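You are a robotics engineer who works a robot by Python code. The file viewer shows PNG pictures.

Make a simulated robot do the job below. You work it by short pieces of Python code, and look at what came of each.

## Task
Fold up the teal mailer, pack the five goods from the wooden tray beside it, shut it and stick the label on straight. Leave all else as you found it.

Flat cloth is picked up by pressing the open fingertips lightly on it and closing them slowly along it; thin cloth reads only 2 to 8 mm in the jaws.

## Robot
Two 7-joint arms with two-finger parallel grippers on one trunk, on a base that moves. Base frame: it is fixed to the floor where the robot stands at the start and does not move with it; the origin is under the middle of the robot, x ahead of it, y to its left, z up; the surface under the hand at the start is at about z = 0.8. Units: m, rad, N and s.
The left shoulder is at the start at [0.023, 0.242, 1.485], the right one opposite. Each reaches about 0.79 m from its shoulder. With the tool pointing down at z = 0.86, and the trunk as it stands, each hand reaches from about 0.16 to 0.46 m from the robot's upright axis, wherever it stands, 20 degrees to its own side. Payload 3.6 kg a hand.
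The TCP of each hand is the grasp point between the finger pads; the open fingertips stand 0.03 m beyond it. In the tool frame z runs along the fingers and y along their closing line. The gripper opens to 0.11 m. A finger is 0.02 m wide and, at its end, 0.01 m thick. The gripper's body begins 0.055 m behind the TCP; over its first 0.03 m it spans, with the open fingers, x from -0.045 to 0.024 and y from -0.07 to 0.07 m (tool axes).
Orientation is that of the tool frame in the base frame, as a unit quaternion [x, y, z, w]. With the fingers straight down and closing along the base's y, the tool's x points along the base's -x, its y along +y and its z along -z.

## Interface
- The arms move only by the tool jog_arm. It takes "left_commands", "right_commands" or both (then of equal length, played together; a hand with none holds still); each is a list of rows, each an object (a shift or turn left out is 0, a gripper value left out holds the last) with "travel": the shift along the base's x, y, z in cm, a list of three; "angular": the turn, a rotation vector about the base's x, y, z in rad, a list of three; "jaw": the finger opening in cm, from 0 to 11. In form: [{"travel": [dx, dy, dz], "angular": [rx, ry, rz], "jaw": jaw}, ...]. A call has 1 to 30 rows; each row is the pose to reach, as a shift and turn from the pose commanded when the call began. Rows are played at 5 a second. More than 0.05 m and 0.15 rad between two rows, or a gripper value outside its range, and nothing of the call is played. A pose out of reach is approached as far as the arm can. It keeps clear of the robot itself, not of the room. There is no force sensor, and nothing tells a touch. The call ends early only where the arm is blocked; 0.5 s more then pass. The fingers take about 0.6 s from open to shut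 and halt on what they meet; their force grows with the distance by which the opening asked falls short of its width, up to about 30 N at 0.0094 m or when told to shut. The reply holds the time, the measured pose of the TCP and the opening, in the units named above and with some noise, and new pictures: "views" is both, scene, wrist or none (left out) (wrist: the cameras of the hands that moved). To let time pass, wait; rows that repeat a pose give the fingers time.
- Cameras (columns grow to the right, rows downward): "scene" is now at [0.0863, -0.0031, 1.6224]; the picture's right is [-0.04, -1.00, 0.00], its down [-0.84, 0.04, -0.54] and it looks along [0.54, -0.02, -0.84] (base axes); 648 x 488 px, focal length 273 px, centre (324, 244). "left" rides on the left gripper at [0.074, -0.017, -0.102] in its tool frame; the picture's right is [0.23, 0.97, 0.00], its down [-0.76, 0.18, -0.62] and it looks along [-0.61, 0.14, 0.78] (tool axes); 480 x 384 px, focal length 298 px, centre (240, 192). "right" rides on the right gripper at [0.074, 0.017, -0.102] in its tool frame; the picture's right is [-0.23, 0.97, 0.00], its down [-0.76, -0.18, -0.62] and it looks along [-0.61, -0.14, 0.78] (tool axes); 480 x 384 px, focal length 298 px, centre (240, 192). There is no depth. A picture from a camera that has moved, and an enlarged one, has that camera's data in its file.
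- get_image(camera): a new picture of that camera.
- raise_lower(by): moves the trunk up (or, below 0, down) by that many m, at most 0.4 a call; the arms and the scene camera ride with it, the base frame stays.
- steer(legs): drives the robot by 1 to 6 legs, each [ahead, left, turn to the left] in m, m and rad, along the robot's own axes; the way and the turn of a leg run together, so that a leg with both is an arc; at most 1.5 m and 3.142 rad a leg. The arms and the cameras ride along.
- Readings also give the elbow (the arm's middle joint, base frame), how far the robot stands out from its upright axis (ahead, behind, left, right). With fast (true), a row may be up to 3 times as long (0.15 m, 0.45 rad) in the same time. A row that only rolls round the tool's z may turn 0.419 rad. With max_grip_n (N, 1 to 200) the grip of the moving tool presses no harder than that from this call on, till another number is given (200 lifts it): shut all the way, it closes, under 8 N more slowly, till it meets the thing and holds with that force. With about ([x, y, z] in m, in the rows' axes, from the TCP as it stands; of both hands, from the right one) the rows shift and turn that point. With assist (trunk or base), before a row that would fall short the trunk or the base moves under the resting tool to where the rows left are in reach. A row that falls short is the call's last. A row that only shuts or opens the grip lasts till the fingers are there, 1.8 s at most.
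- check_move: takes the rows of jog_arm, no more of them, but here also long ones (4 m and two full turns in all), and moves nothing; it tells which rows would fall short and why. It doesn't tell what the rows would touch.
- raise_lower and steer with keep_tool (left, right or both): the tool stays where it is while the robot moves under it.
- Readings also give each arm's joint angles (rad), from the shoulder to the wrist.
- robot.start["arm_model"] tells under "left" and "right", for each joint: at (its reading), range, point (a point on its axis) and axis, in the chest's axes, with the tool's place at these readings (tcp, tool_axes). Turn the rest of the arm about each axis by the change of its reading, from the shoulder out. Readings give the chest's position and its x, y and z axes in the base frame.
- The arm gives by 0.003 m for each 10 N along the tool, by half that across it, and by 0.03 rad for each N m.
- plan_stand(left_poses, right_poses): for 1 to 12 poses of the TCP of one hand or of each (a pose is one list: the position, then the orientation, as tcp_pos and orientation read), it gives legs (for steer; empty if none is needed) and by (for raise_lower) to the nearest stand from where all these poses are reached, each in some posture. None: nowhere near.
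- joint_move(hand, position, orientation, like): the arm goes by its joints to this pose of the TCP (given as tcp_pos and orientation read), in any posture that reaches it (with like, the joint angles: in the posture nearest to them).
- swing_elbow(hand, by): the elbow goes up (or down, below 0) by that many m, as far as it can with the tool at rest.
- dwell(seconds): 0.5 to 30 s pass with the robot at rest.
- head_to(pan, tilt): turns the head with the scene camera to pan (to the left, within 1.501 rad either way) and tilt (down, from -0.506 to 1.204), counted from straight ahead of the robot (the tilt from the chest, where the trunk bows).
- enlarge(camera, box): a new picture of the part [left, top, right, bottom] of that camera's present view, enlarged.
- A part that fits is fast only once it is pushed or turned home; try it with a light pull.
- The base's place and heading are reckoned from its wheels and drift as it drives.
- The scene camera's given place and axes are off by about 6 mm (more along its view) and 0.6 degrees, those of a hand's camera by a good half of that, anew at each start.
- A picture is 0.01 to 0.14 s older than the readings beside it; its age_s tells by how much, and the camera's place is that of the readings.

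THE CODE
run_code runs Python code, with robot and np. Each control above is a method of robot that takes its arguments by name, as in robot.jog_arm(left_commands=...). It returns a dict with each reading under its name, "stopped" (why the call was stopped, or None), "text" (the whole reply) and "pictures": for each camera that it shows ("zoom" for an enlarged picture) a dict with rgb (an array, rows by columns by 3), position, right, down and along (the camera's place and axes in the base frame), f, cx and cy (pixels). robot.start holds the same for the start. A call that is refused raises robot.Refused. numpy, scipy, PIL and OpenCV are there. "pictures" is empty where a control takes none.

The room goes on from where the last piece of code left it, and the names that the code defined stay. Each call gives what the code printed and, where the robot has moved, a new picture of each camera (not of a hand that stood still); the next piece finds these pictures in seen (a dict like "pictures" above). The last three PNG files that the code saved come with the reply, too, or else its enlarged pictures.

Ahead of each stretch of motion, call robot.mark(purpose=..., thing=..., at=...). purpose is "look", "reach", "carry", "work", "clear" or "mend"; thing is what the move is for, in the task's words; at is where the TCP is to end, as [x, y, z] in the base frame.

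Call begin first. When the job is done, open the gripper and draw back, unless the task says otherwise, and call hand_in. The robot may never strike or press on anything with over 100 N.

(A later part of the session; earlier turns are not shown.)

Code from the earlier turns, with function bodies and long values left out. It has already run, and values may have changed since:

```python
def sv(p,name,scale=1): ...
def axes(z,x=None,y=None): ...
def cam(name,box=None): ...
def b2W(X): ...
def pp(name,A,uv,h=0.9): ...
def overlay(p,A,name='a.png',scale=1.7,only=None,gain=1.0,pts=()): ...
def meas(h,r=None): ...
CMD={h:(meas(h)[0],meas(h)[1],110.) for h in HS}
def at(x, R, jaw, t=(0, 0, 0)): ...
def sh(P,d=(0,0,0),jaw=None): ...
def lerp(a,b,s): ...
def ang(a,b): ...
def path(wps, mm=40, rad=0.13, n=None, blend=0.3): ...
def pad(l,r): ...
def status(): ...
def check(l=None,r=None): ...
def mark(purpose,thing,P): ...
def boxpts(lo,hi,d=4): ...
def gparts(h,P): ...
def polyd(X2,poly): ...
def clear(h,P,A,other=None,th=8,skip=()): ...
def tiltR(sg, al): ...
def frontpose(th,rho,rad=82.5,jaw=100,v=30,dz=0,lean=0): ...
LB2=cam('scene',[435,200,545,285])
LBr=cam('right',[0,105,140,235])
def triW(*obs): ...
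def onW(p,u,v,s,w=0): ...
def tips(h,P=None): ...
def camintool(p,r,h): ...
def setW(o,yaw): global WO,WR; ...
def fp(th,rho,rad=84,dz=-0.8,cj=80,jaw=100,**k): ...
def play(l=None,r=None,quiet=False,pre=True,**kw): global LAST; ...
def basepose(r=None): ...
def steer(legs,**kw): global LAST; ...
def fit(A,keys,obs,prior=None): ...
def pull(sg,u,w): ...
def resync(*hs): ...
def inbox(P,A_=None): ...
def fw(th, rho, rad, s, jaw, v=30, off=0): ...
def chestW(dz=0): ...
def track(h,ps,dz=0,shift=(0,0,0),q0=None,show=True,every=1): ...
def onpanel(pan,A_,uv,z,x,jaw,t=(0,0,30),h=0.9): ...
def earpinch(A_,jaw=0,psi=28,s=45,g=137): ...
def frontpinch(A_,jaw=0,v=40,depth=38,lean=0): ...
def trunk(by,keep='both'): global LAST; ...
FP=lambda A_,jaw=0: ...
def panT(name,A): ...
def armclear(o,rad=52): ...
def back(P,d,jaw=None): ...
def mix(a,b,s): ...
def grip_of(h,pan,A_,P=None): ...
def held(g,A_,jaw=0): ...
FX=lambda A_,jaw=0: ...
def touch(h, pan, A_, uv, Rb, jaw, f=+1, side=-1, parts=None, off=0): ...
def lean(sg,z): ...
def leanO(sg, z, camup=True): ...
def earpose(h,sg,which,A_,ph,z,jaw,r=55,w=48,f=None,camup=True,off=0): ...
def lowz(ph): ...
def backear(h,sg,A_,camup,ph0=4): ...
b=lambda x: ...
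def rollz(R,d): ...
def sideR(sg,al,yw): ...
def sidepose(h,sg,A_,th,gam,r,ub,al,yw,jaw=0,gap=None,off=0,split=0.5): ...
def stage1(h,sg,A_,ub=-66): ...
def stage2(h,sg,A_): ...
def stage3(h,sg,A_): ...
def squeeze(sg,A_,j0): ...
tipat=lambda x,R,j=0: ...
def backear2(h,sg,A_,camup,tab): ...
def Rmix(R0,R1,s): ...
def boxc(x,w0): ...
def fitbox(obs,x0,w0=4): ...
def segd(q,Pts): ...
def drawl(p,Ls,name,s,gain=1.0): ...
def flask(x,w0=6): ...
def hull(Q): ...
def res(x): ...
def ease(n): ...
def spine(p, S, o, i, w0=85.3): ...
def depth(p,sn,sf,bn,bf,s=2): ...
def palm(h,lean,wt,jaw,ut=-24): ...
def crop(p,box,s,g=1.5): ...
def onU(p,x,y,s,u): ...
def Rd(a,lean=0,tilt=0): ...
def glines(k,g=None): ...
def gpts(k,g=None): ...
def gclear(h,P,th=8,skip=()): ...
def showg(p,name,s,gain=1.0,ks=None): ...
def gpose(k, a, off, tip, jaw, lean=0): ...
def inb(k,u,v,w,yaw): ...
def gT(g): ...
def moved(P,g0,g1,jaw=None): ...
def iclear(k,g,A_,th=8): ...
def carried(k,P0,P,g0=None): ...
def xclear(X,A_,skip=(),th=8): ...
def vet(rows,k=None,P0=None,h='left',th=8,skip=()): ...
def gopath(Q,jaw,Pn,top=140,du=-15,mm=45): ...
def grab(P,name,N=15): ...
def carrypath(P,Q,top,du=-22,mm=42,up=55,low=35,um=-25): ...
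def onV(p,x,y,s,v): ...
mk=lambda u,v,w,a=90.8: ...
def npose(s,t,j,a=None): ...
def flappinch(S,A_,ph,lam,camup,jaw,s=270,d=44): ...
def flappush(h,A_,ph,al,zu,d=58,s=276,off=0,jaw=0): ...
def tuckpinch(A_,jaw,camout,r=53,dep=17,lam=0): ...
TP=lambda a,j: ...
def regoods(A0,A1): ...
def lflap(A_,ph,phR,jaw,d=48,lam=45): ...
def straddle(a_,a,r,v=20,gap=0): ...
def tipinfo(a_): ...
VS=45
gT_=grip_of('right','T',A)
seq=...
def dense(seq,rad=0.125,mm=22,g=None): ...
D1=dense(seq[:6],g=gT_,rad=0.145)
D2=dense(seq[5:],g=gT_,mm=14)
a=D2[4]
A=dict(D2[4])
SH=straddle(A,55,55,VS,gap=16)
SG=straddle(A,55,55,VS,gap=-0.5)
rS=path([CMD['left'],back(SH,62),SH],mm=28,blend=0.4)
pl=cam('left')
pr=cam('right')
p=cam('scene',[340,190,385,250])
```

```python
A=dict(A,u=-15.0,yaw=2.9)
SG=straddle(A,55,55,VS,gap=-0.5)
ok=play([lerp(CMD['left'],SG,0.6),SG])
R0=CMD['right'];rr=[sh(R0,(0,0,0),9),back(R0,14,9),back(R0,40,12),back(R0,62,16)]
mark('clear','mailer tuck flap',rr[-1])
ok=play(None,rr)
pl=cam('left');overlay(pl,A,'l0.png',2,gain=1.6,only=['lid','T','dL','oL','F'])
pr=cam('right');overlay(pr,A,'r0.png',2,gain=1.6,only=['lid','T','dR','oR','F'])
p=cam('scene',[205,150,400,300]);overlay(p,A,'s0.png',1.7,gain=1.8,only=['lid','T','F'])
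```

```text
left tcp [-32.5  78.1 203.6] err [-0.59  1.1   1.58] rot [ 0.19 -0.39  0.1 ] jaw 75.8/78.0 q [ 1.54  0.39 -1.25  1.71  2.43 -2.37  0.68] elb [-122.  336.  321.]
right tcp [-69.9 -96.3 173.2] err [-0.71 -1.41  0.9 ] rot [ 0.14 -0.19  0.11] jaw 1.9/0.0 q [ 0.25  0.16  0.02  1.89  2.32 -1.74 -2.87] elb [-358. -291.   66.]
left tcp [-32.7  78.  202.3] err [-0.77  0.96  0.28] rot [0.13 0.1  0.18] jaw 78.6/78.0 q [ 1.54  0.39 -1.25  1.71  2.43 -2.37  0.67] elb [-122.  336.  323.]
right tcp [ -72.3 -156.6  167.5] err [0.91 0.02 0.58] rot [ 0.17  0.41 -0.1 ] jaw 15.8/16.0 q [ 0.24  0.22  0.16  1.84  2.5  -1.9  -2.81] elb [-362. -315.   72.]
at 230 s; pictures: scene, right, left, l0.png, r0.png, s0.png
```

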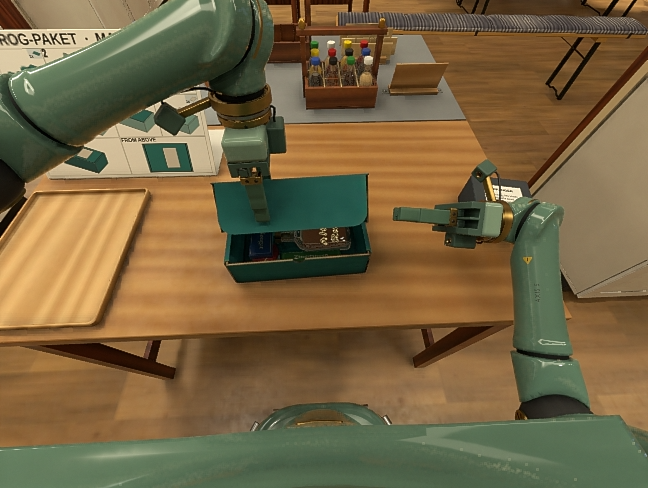

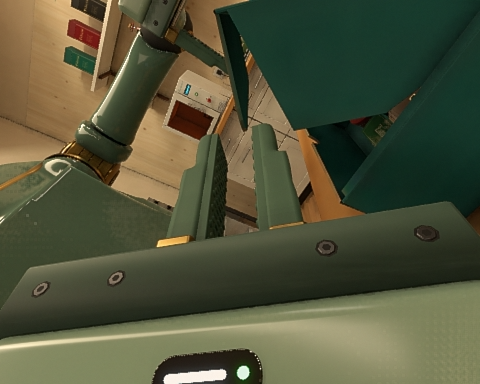

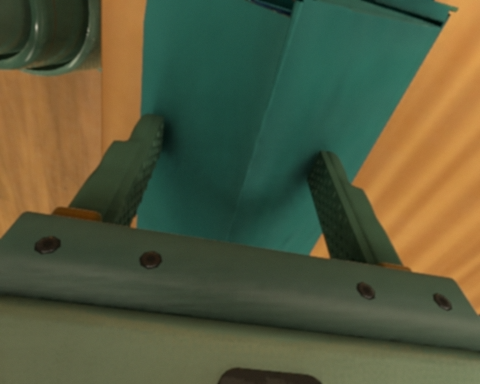

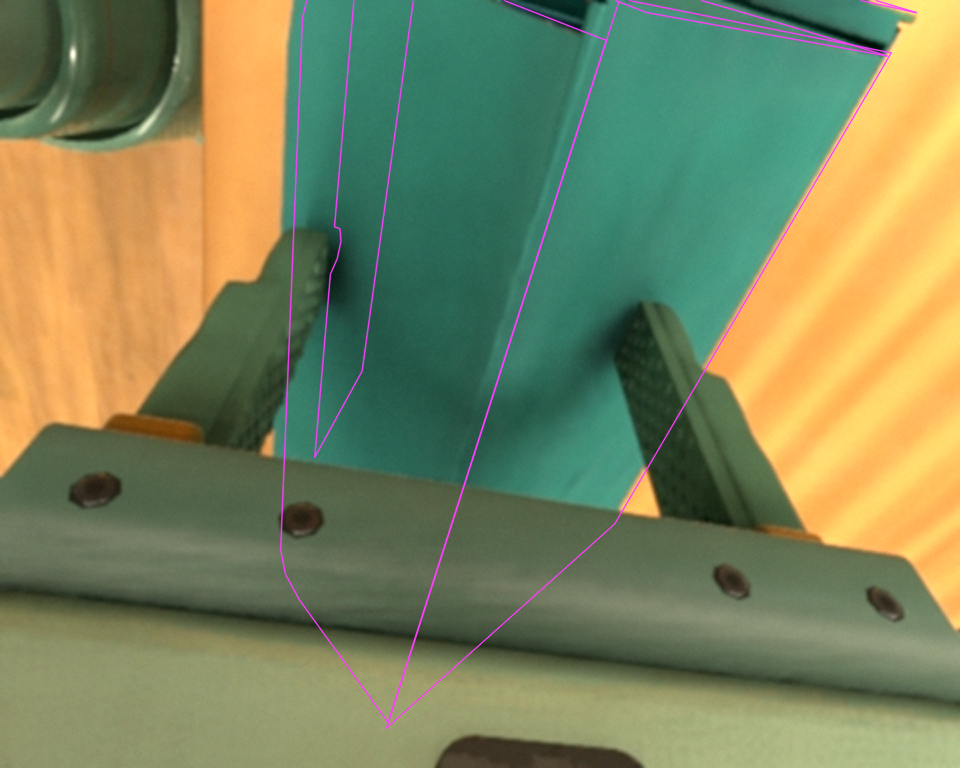

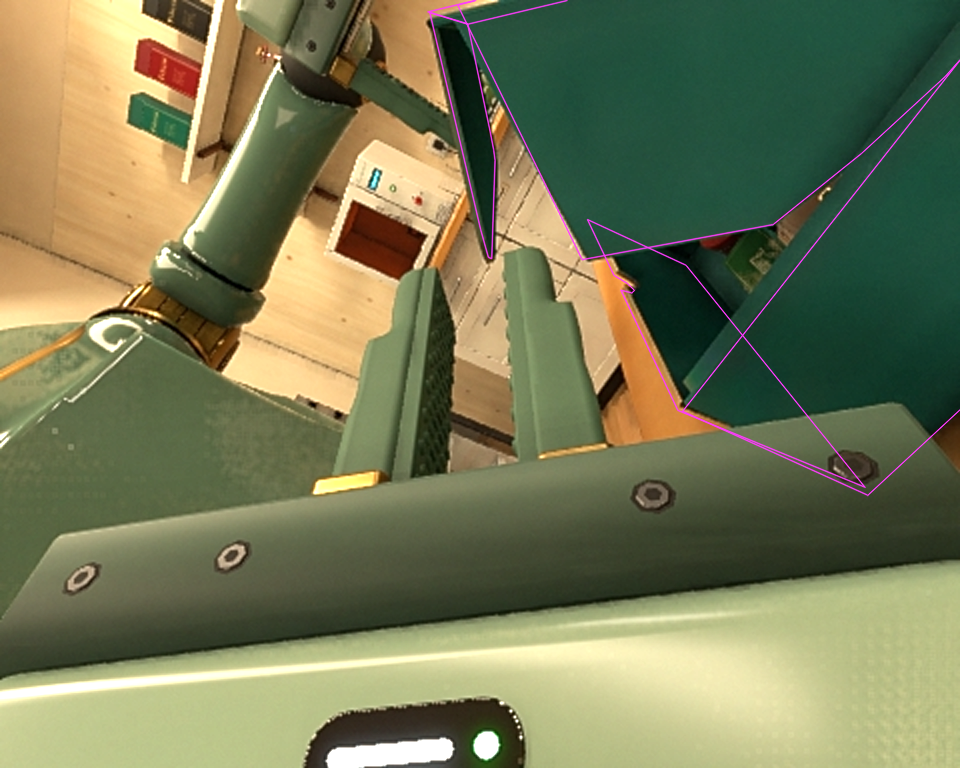

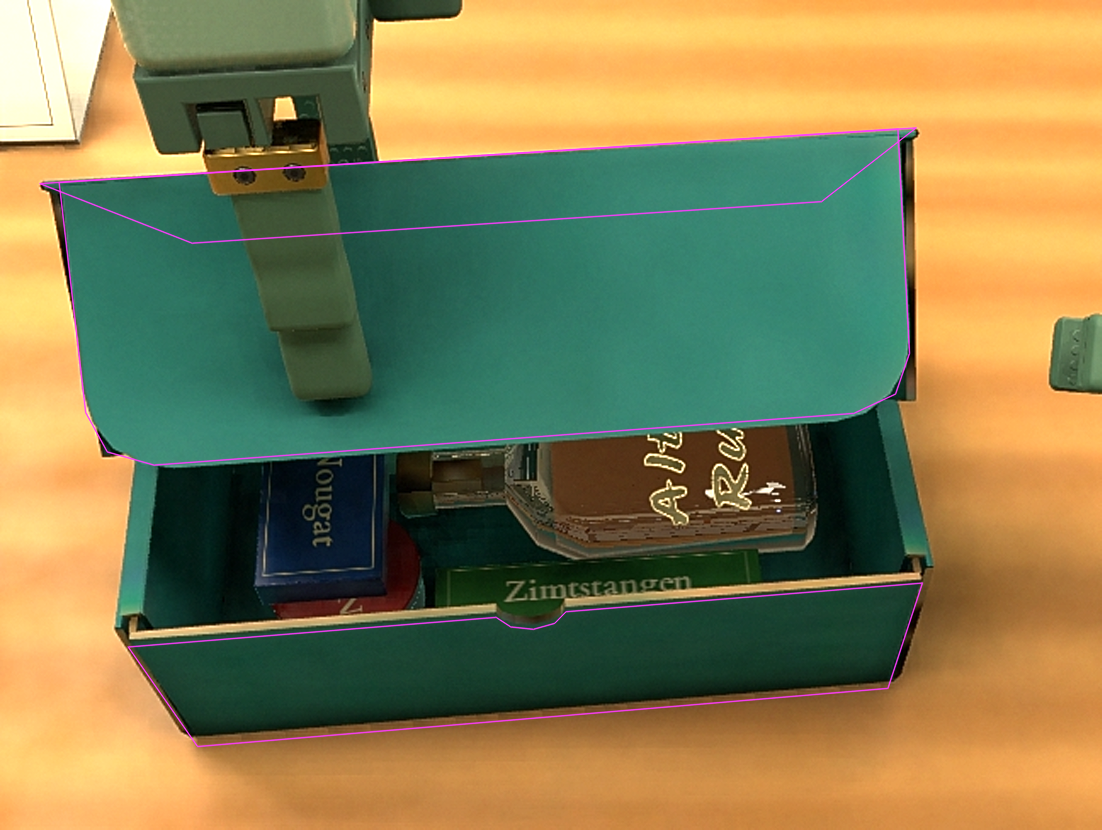

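```python
A=dict(A,u=-12.7,B=91,lid=36.4)
from scipy.optimize import brentq
def stj(a_,j,k=1.0):
    r=brentq(lambda r:straddle(a_,k*r,r,VS)[2]-j,20,75);P=straddle(a_,k*r,r,VS);return (P[0],P[1],float(j)),r
rows=[]
for al,T_,j in ((40,94,78),(44,97,74),(48,100,74),(52,103,70),(55,105,70),(57,106,70)):
    a=dict(A,lid=al,T=T_);P,r=stj(a,j);rows.append(P);print(al,T_,round(r,1),tipinfo(a),P[0].round(1))
mark('work','mailer lid and tuck flap',rows[-1])
ok=play(rows)
pr=cam('right',[170,60,440,270]);overlay(pr,a,'r0.png',2,gain=1.8,only=['lid','T','dR','F'])
p=cam('scene',[205,170,400,300]);overlay(p,a,'s0.png',1.7,gain=1.8,only=['lid','T','F'])
pl=cam('left');overlay(pl,a,'l0.png',1.6,gain=1.6,only=['lid','T','dL','oL','F'])
```

```text
40 94 55.8 [ 4.5 67.2] [-39.4  76.5 193.9]
44 97 54.4 [ 3.2 53.3] [-46.6  76.1 186.3]
48 100 56.0 [ 3.2 39.7] [-52.9  75.8 176.1]
52 103 54.6 [ 4.5 26.6] [-58.8  75.5 167.8]
55 105 55.8 [ 5.8 17.3] [-62.3  75.3 159.8]
57 106 56.4 [ 6.5 11.3] [-64.5  75.2 154.6]
left tcp [-66.   75.3 155.8] err [-1.53  0.04  1.23] rot [-0.08  0.4   0.13] jaw 70.3/70.0 q [ 1.36  0.45 -1.32  2.17  1.83 -2.35  0.9 ] elb [-141.  355.  269.]
right tcp [ -72.8 -156.6  167.2] err [0.4  0.01 0.28] rot [ 0.17  0.41 -0.1 ] jaw 15.8/16.0 q [ 0.24  0.22  0.16  1.85  2.5  -1.9  -2.81] elb [-361. -313.   70.]
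at 232 s; pictures: scene, left, r0.png, s0.png, l0.png
```

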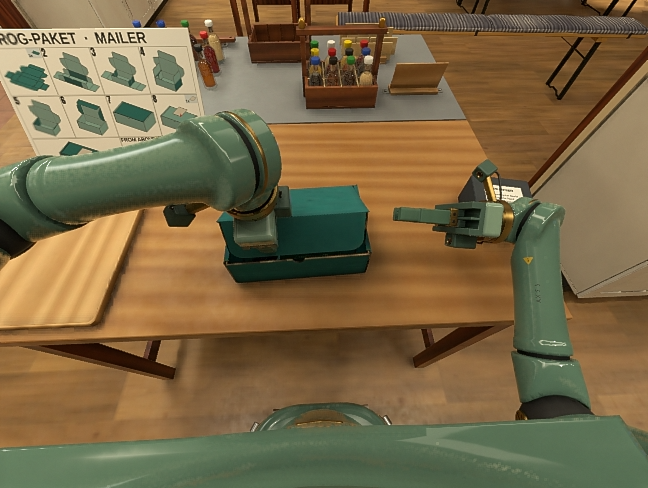

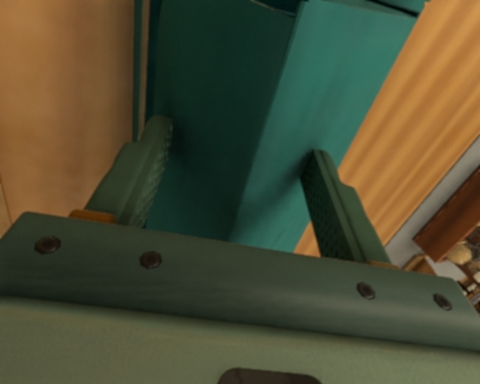

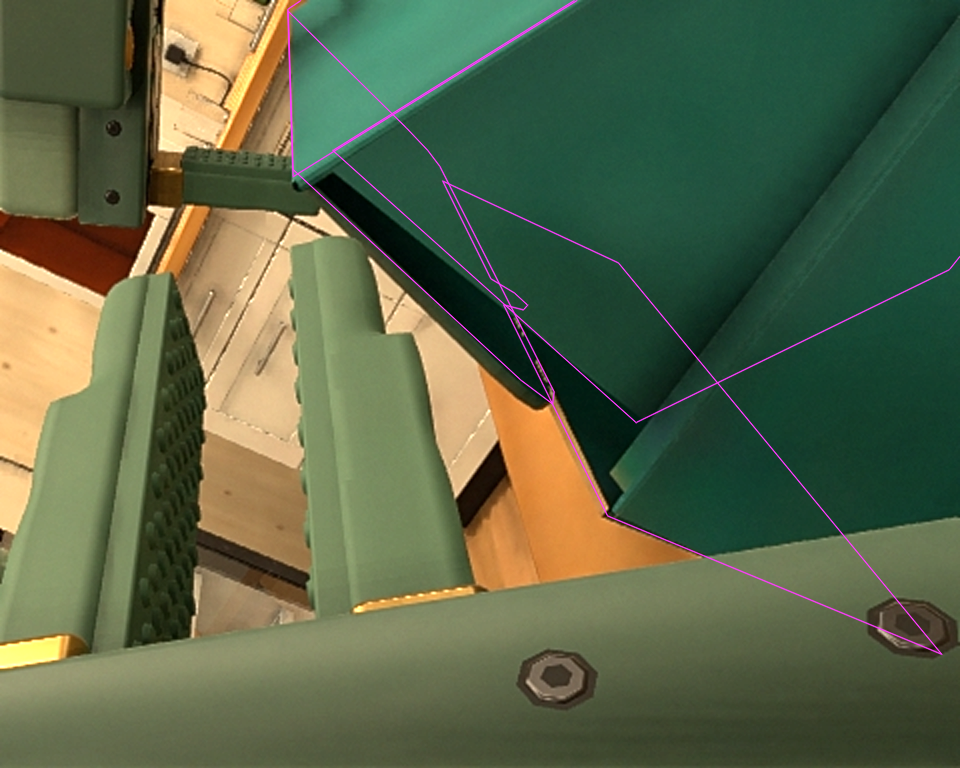

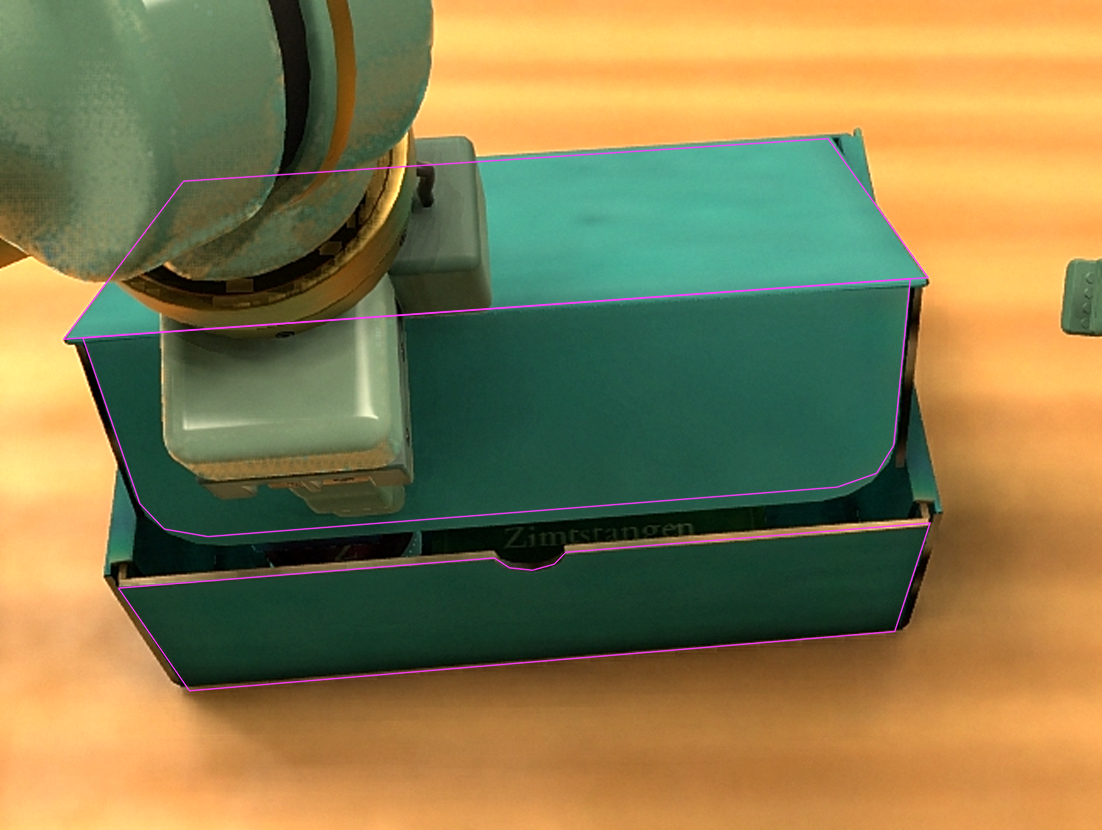

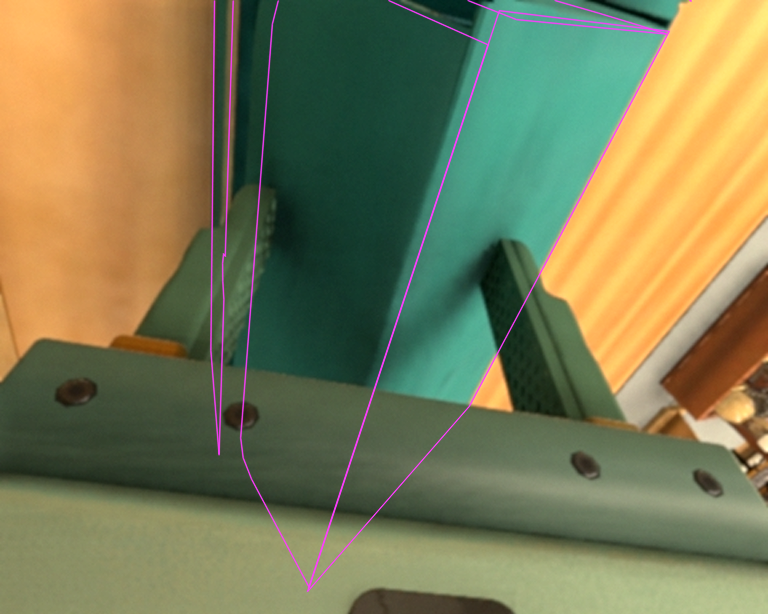

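```python
rows=[]
for al,T_,j in ((58.5,108,66),(61,108.5,66),(63.5,108,66),(66,107,66)):
    a=dict(A,lid=al,T=T_);P,r=stj(a,j);rows.append(P);print(al,T_,round(r,1),tipinfo(a),P[0].round(1),clear('left',P,a,th=9))
ok=play(rows)
pr=cam('right',[170,60,440,270]);overlay(pr,a,'r0.png',2,gain=1.8,only=['lid','T','F'])
p=cam('scene',[205,170,400,300]);overlay(p,a,'s0.png',1.7,gain=1.8,only=['lid','T','F'])
```

```text
58.5 108 54.4 [8.9 6.5] [-66.5  75.1 152.2] {'f+|lid': 0.4, 'f-|T': 0.4}
61 108.5 54.7 [ 9.4 -0.4] [-69.2  75.  146.1] {'f+|lid': 0.4, 'f-|T': 0.4}
63.5 108 54.4 [ 8.9 -7. ] [-72.   74.9 140.4] {'f+|lid': 0.4, 'f-|T': 0.4}
66 107 53.7 [  8.  -13.6] [-74.9  74.7 135. ] {'f-|F': 4.2, 'f+|lid': 0.4, 'f-|T': 0.4}
left tcp [-75.2  73.5 136.7] err [-0.31 -1.18  1.68] rot [-0.1  -0.03  0.  ] jaw 66.5/66.0 q [ 1.29  0.45 -1.42  2.28  1.59 -2.39  1.  ] elb [-146.  351.  246.]
right tcp [ -72.8 -156.6  167.1] err [0.4  0.01 0.18] rot [ 0.17  0.41 -0.1 ] jaw 15.8/16.0 q [ 0.24  0.22  0.16  1.85  2.5  -1.9  -2.81] elb [-361. -313.   70.]
at 233 s; pictures: scene, left, r0.png, s0.png
```

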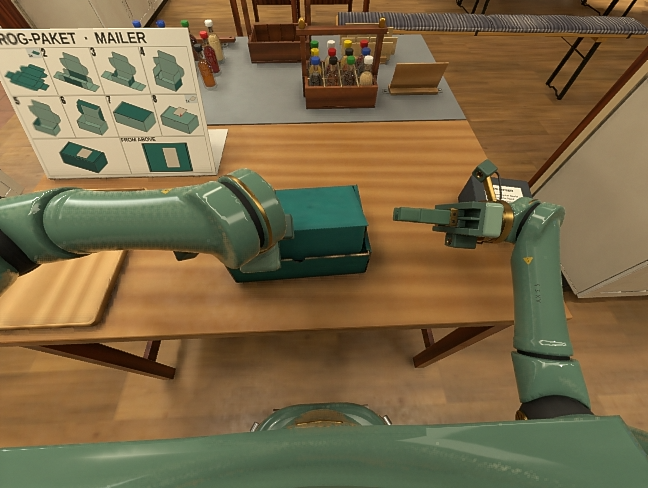

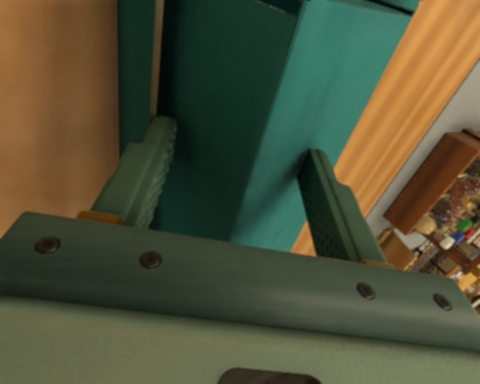

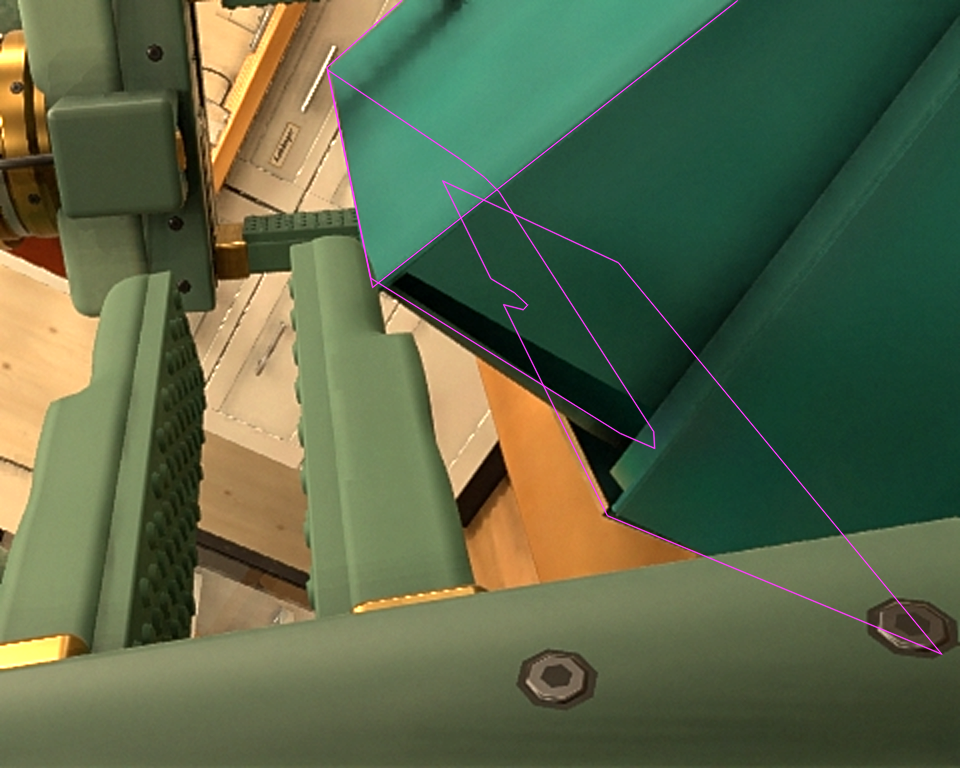

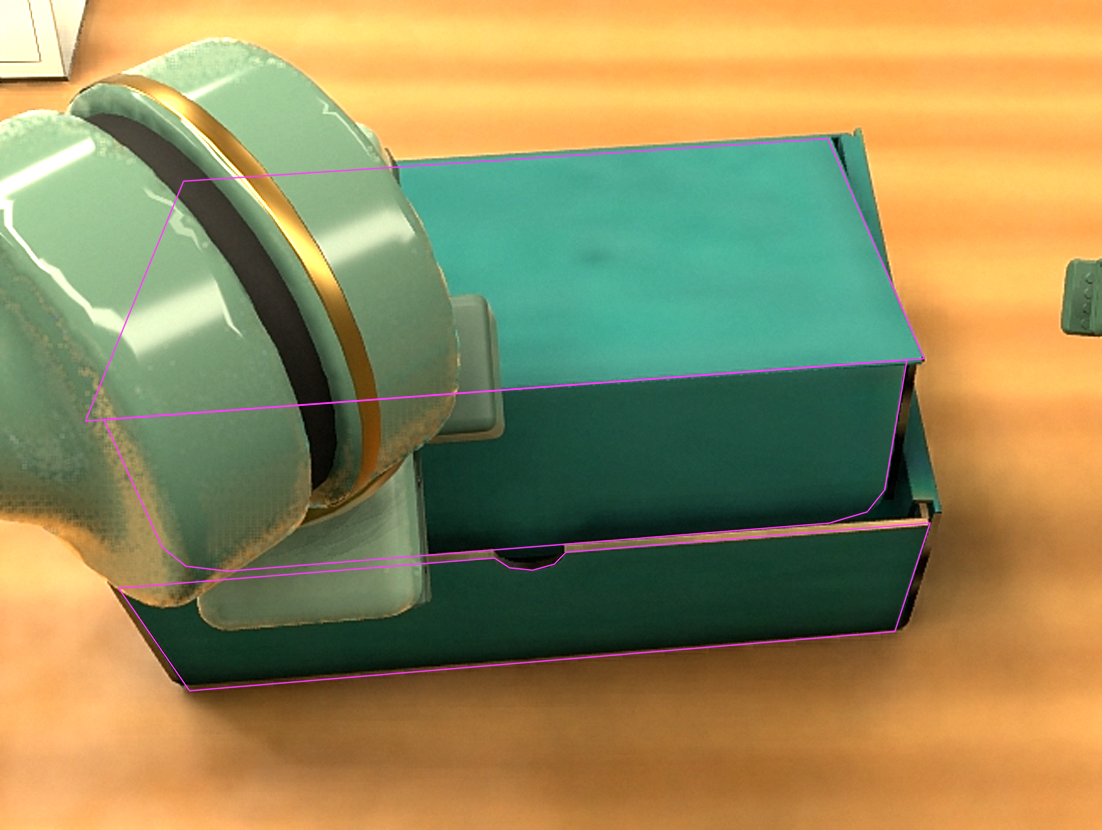

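```python
def lidpress(a_,aa,lean,j,d=0):
    R=panT('base',a_)[0];t=np.radians(lean);Rt=R@axes([np.sin(t),0,-np.cos(t)],x=[0,1,0]);f=1 if Rt[0,1]>0 else -1
    return at(pp('lid',a_,(324-aa,VS),-0.4+d),Rt,j,(0,f*j/2,30))
rows=[]
for al,T_,aa,ln,j,d in ((66.5,102,53,27,80,0),(69,100,51,23,92,0),(74,96,48,19,92,0),(80,92,46,16,92,0),(85,90,45,15,92,0),(88.5,89,45,15,92,0),(90,89,45,15,92,0.5)):
    a=dict(A,lid=al,T=T_);P=lidpress(a,aa,ln,j,d);rows.append(P);print(al,P[0].round(1),clear('left',P,a,th=12))
mark('work','mailer lid',rows[-1])
ok=play(rows)
A=dict(a)
pr=cam('right',[200,40,470,250]);overlay(pr,A,'r0.png',2,gain=1.8,only=['lid','F'])
p=cam('scene',[205,170,400,300]);overlay(p,A,'s0.png',1.7,gain=1.8,only=['lid','F'])
pl=cam('left');overlay(pl,A,'l0.png',1.6,gain=1.6,only=['lid','oL','F'])
```

```text
66.5 [-81.5  74.4 133.9] {'f-|F': 5.9, 'f+|lid': 0.4, 'f-|T': 10.5}
69 [-89.9  73.9 131.4] {'f+|lid': 0.4}
74 [-94.9  73.7 126.9] {'f+|lid': 0.4}
80 [-98.7  73.5 118.6] {'f+|lid': 0.4}
85 [-100.6   73.4  109.7] {'f+|lid': 0.4}
88.5 [-101.    73.4  102.8] {'f+|lid': 0.4}
90 [-101.    73.4   99.3] {'f+|lid': -0.1}
left tcp [-102.6   73.5  100. ] err [-1.63  0.11  0.74] rot [ 0.17 -0.16 -0.03] jaw 91.9/92.0 q [ 1.2   0.46 -1.36  2.2   1.73 -2.31  0.9 ] elb [-158.  354.  230.]
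right tcp [ -72.7 -156.5  167.1] err [0.49 0.03 0.18] rot [ 0.23  0.6  -0.06] jaw 15.8/16.0 q [ 0.24  0.22  0.16  1.85  2.5  -1.9  -2.81] elb [-363. -316.   69.]
at 235 s; pictures: scene, left, r0.png, s0.png, l0.png
```

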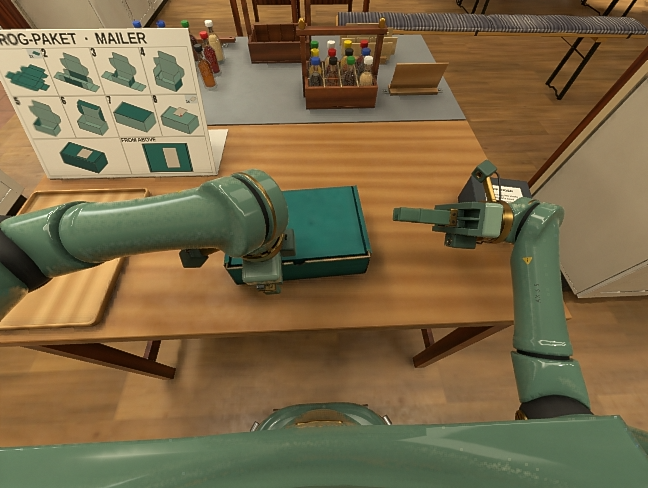

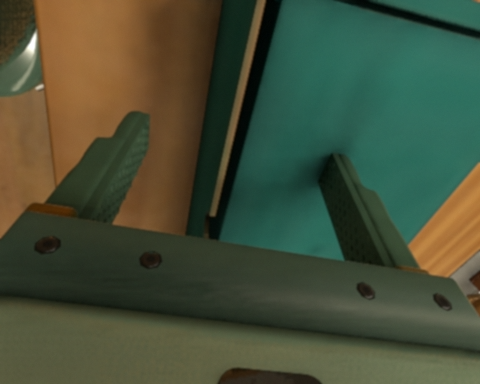

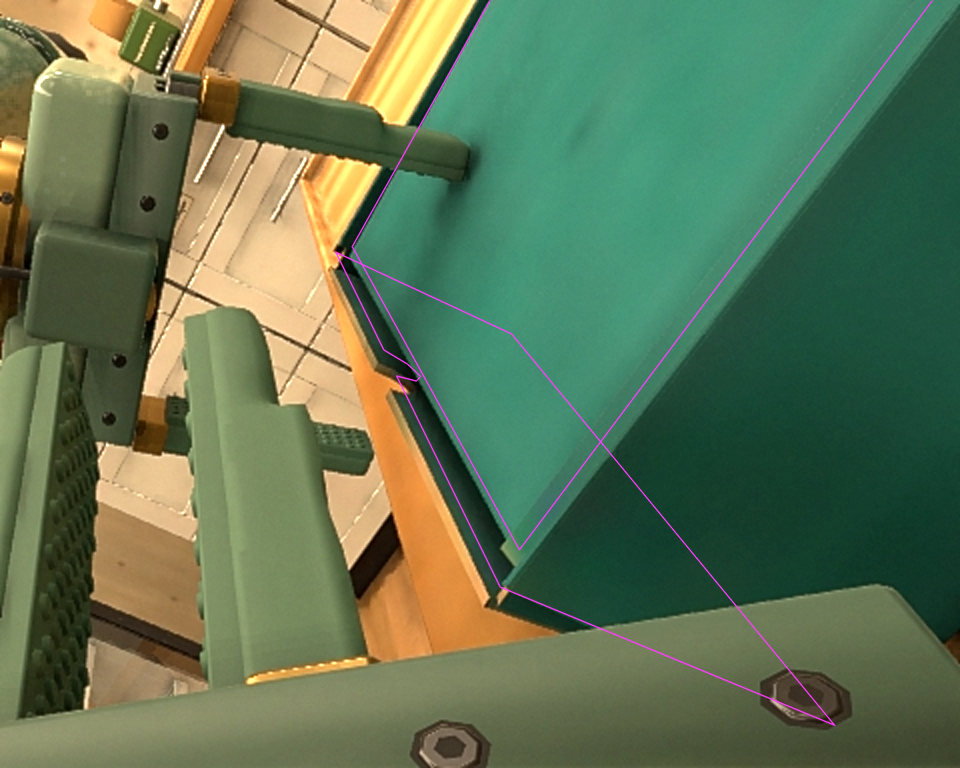

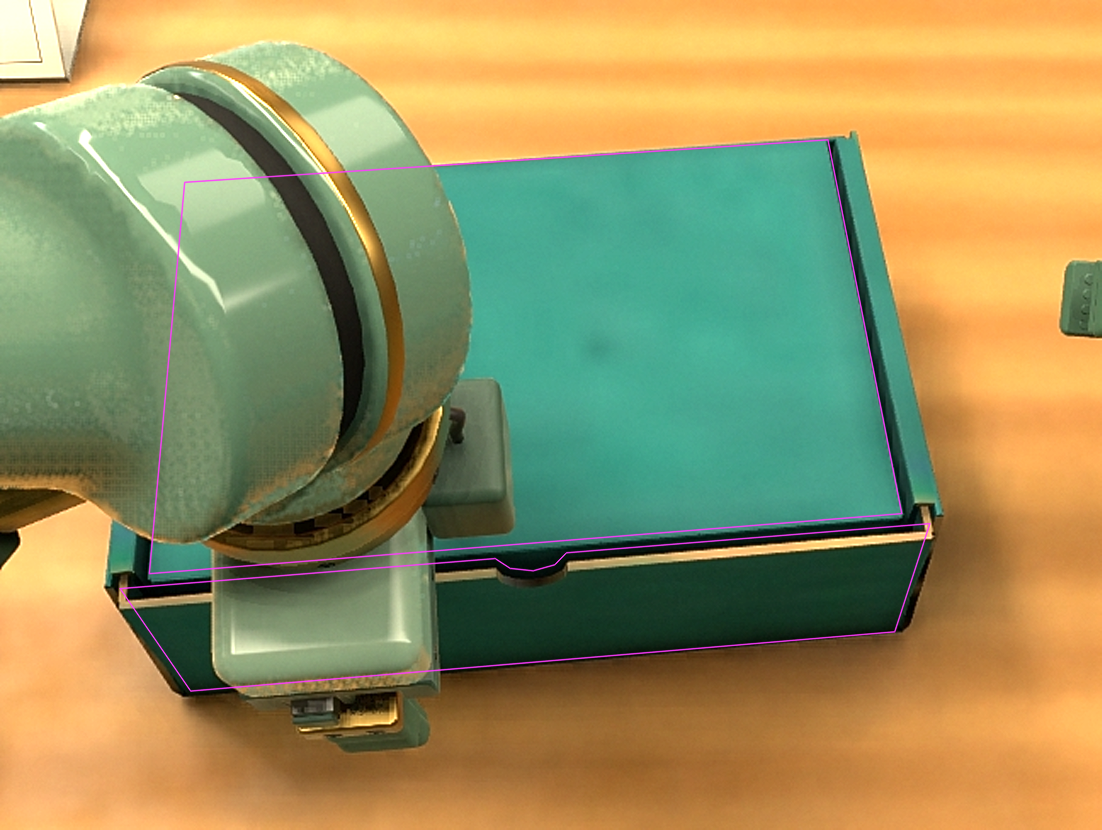

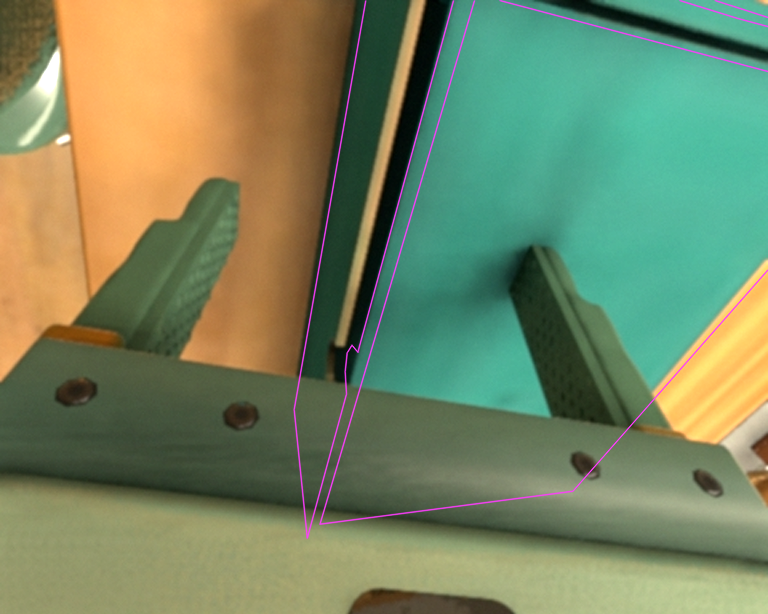

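```python
L0=CMD['left']
mark('clear','mailer lid',sh(L0,(0,0,28)))
ok=play([sh(L0,(0,0,d)) for d in (3,10,20,28)])
pr=cam('right',[200,40,470,250]);overlay(pr,A,'r0.png',2,gain=1.8,only=['lid','F'])
p=cam('scene',[205,170,400,300]);overlay(p,A,'s0.png',1.7,gain=1.8,only=['lid','F'])
pl=cam('left');overlay(pl,A,'l0.png',1.6,gain=1.6,only=['lid','oL','F'])
```

```text
left tcp [-101.1   73.   127.5] err [-0.09 -0.36  0.24] rot [ 0.08 -0.09 -0.04] jaw 91.6/92.0 q [ 1.31  0.45 -1.37  2.22  1.85 -2.33  0.96] elb [-144.  354.  258.]
right tcp [ -72.6 -156.6  167. ] err [ 0.61 -0.05  0.08] rot [ 0.23  0.6  -0.06] jaw 15.8/16.0 q [ 0.24  0.22  0.16  1.85  2.5  -1.9  -2.81] elb [-360. -315.   69.]
at 236 s; pictures: scene, left, r0.png, s0.png, l0.png
```

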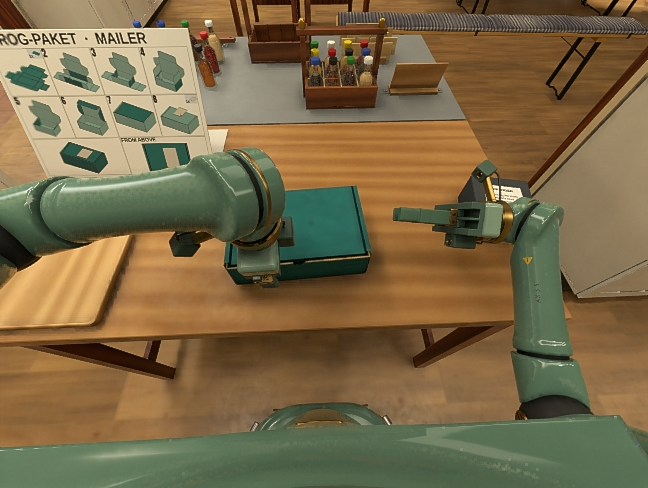

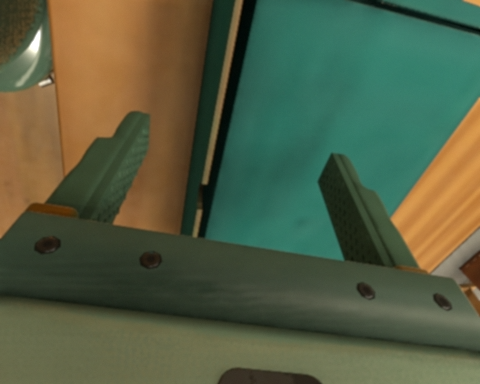

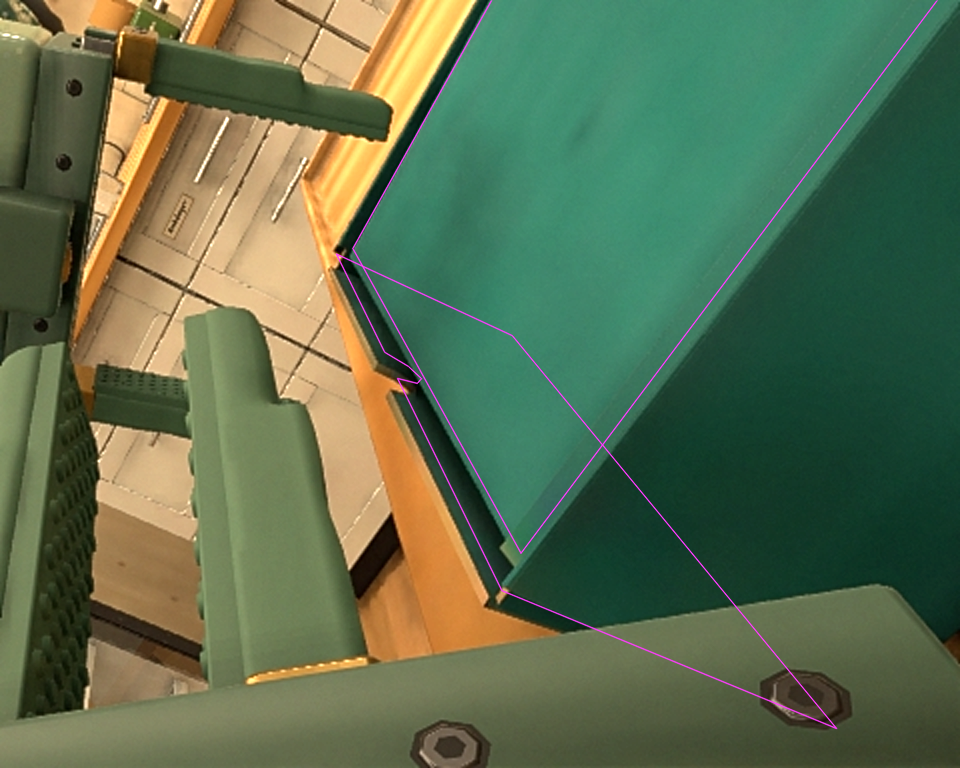

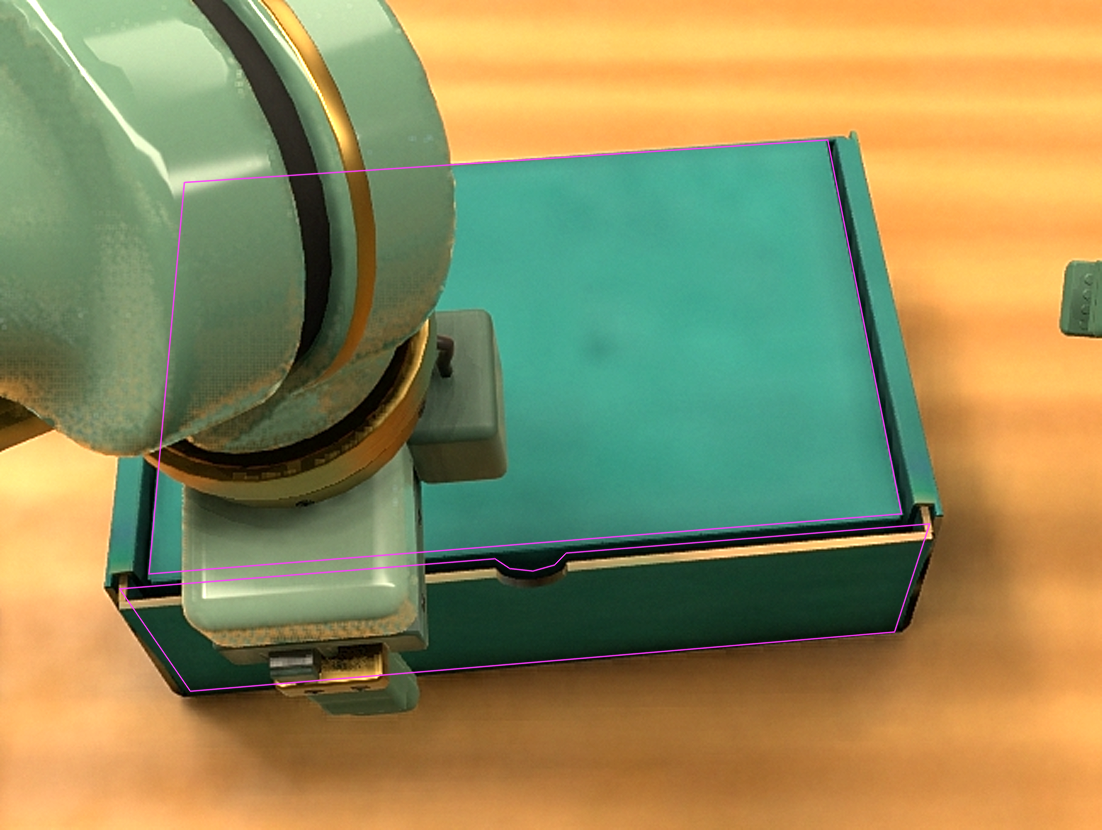

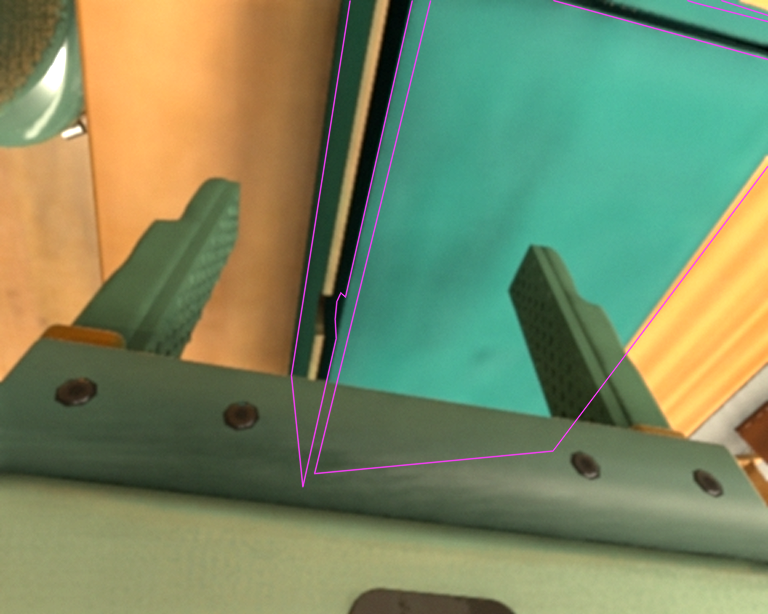

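```python
print(b2W(LB2['position']).round(),b2W(LBr['position']).round())
sv(LB2,'a.png',1.6);sv(LBr,'b.png',2)
CD=cam('scene',[100,95,215,180]);sv(CD,'c.png',1.8)
```

```text
[-288.   -3.  573.] [-117. -136.  347.]
at 236 s; pictures: a.png, b.png, c.png
```

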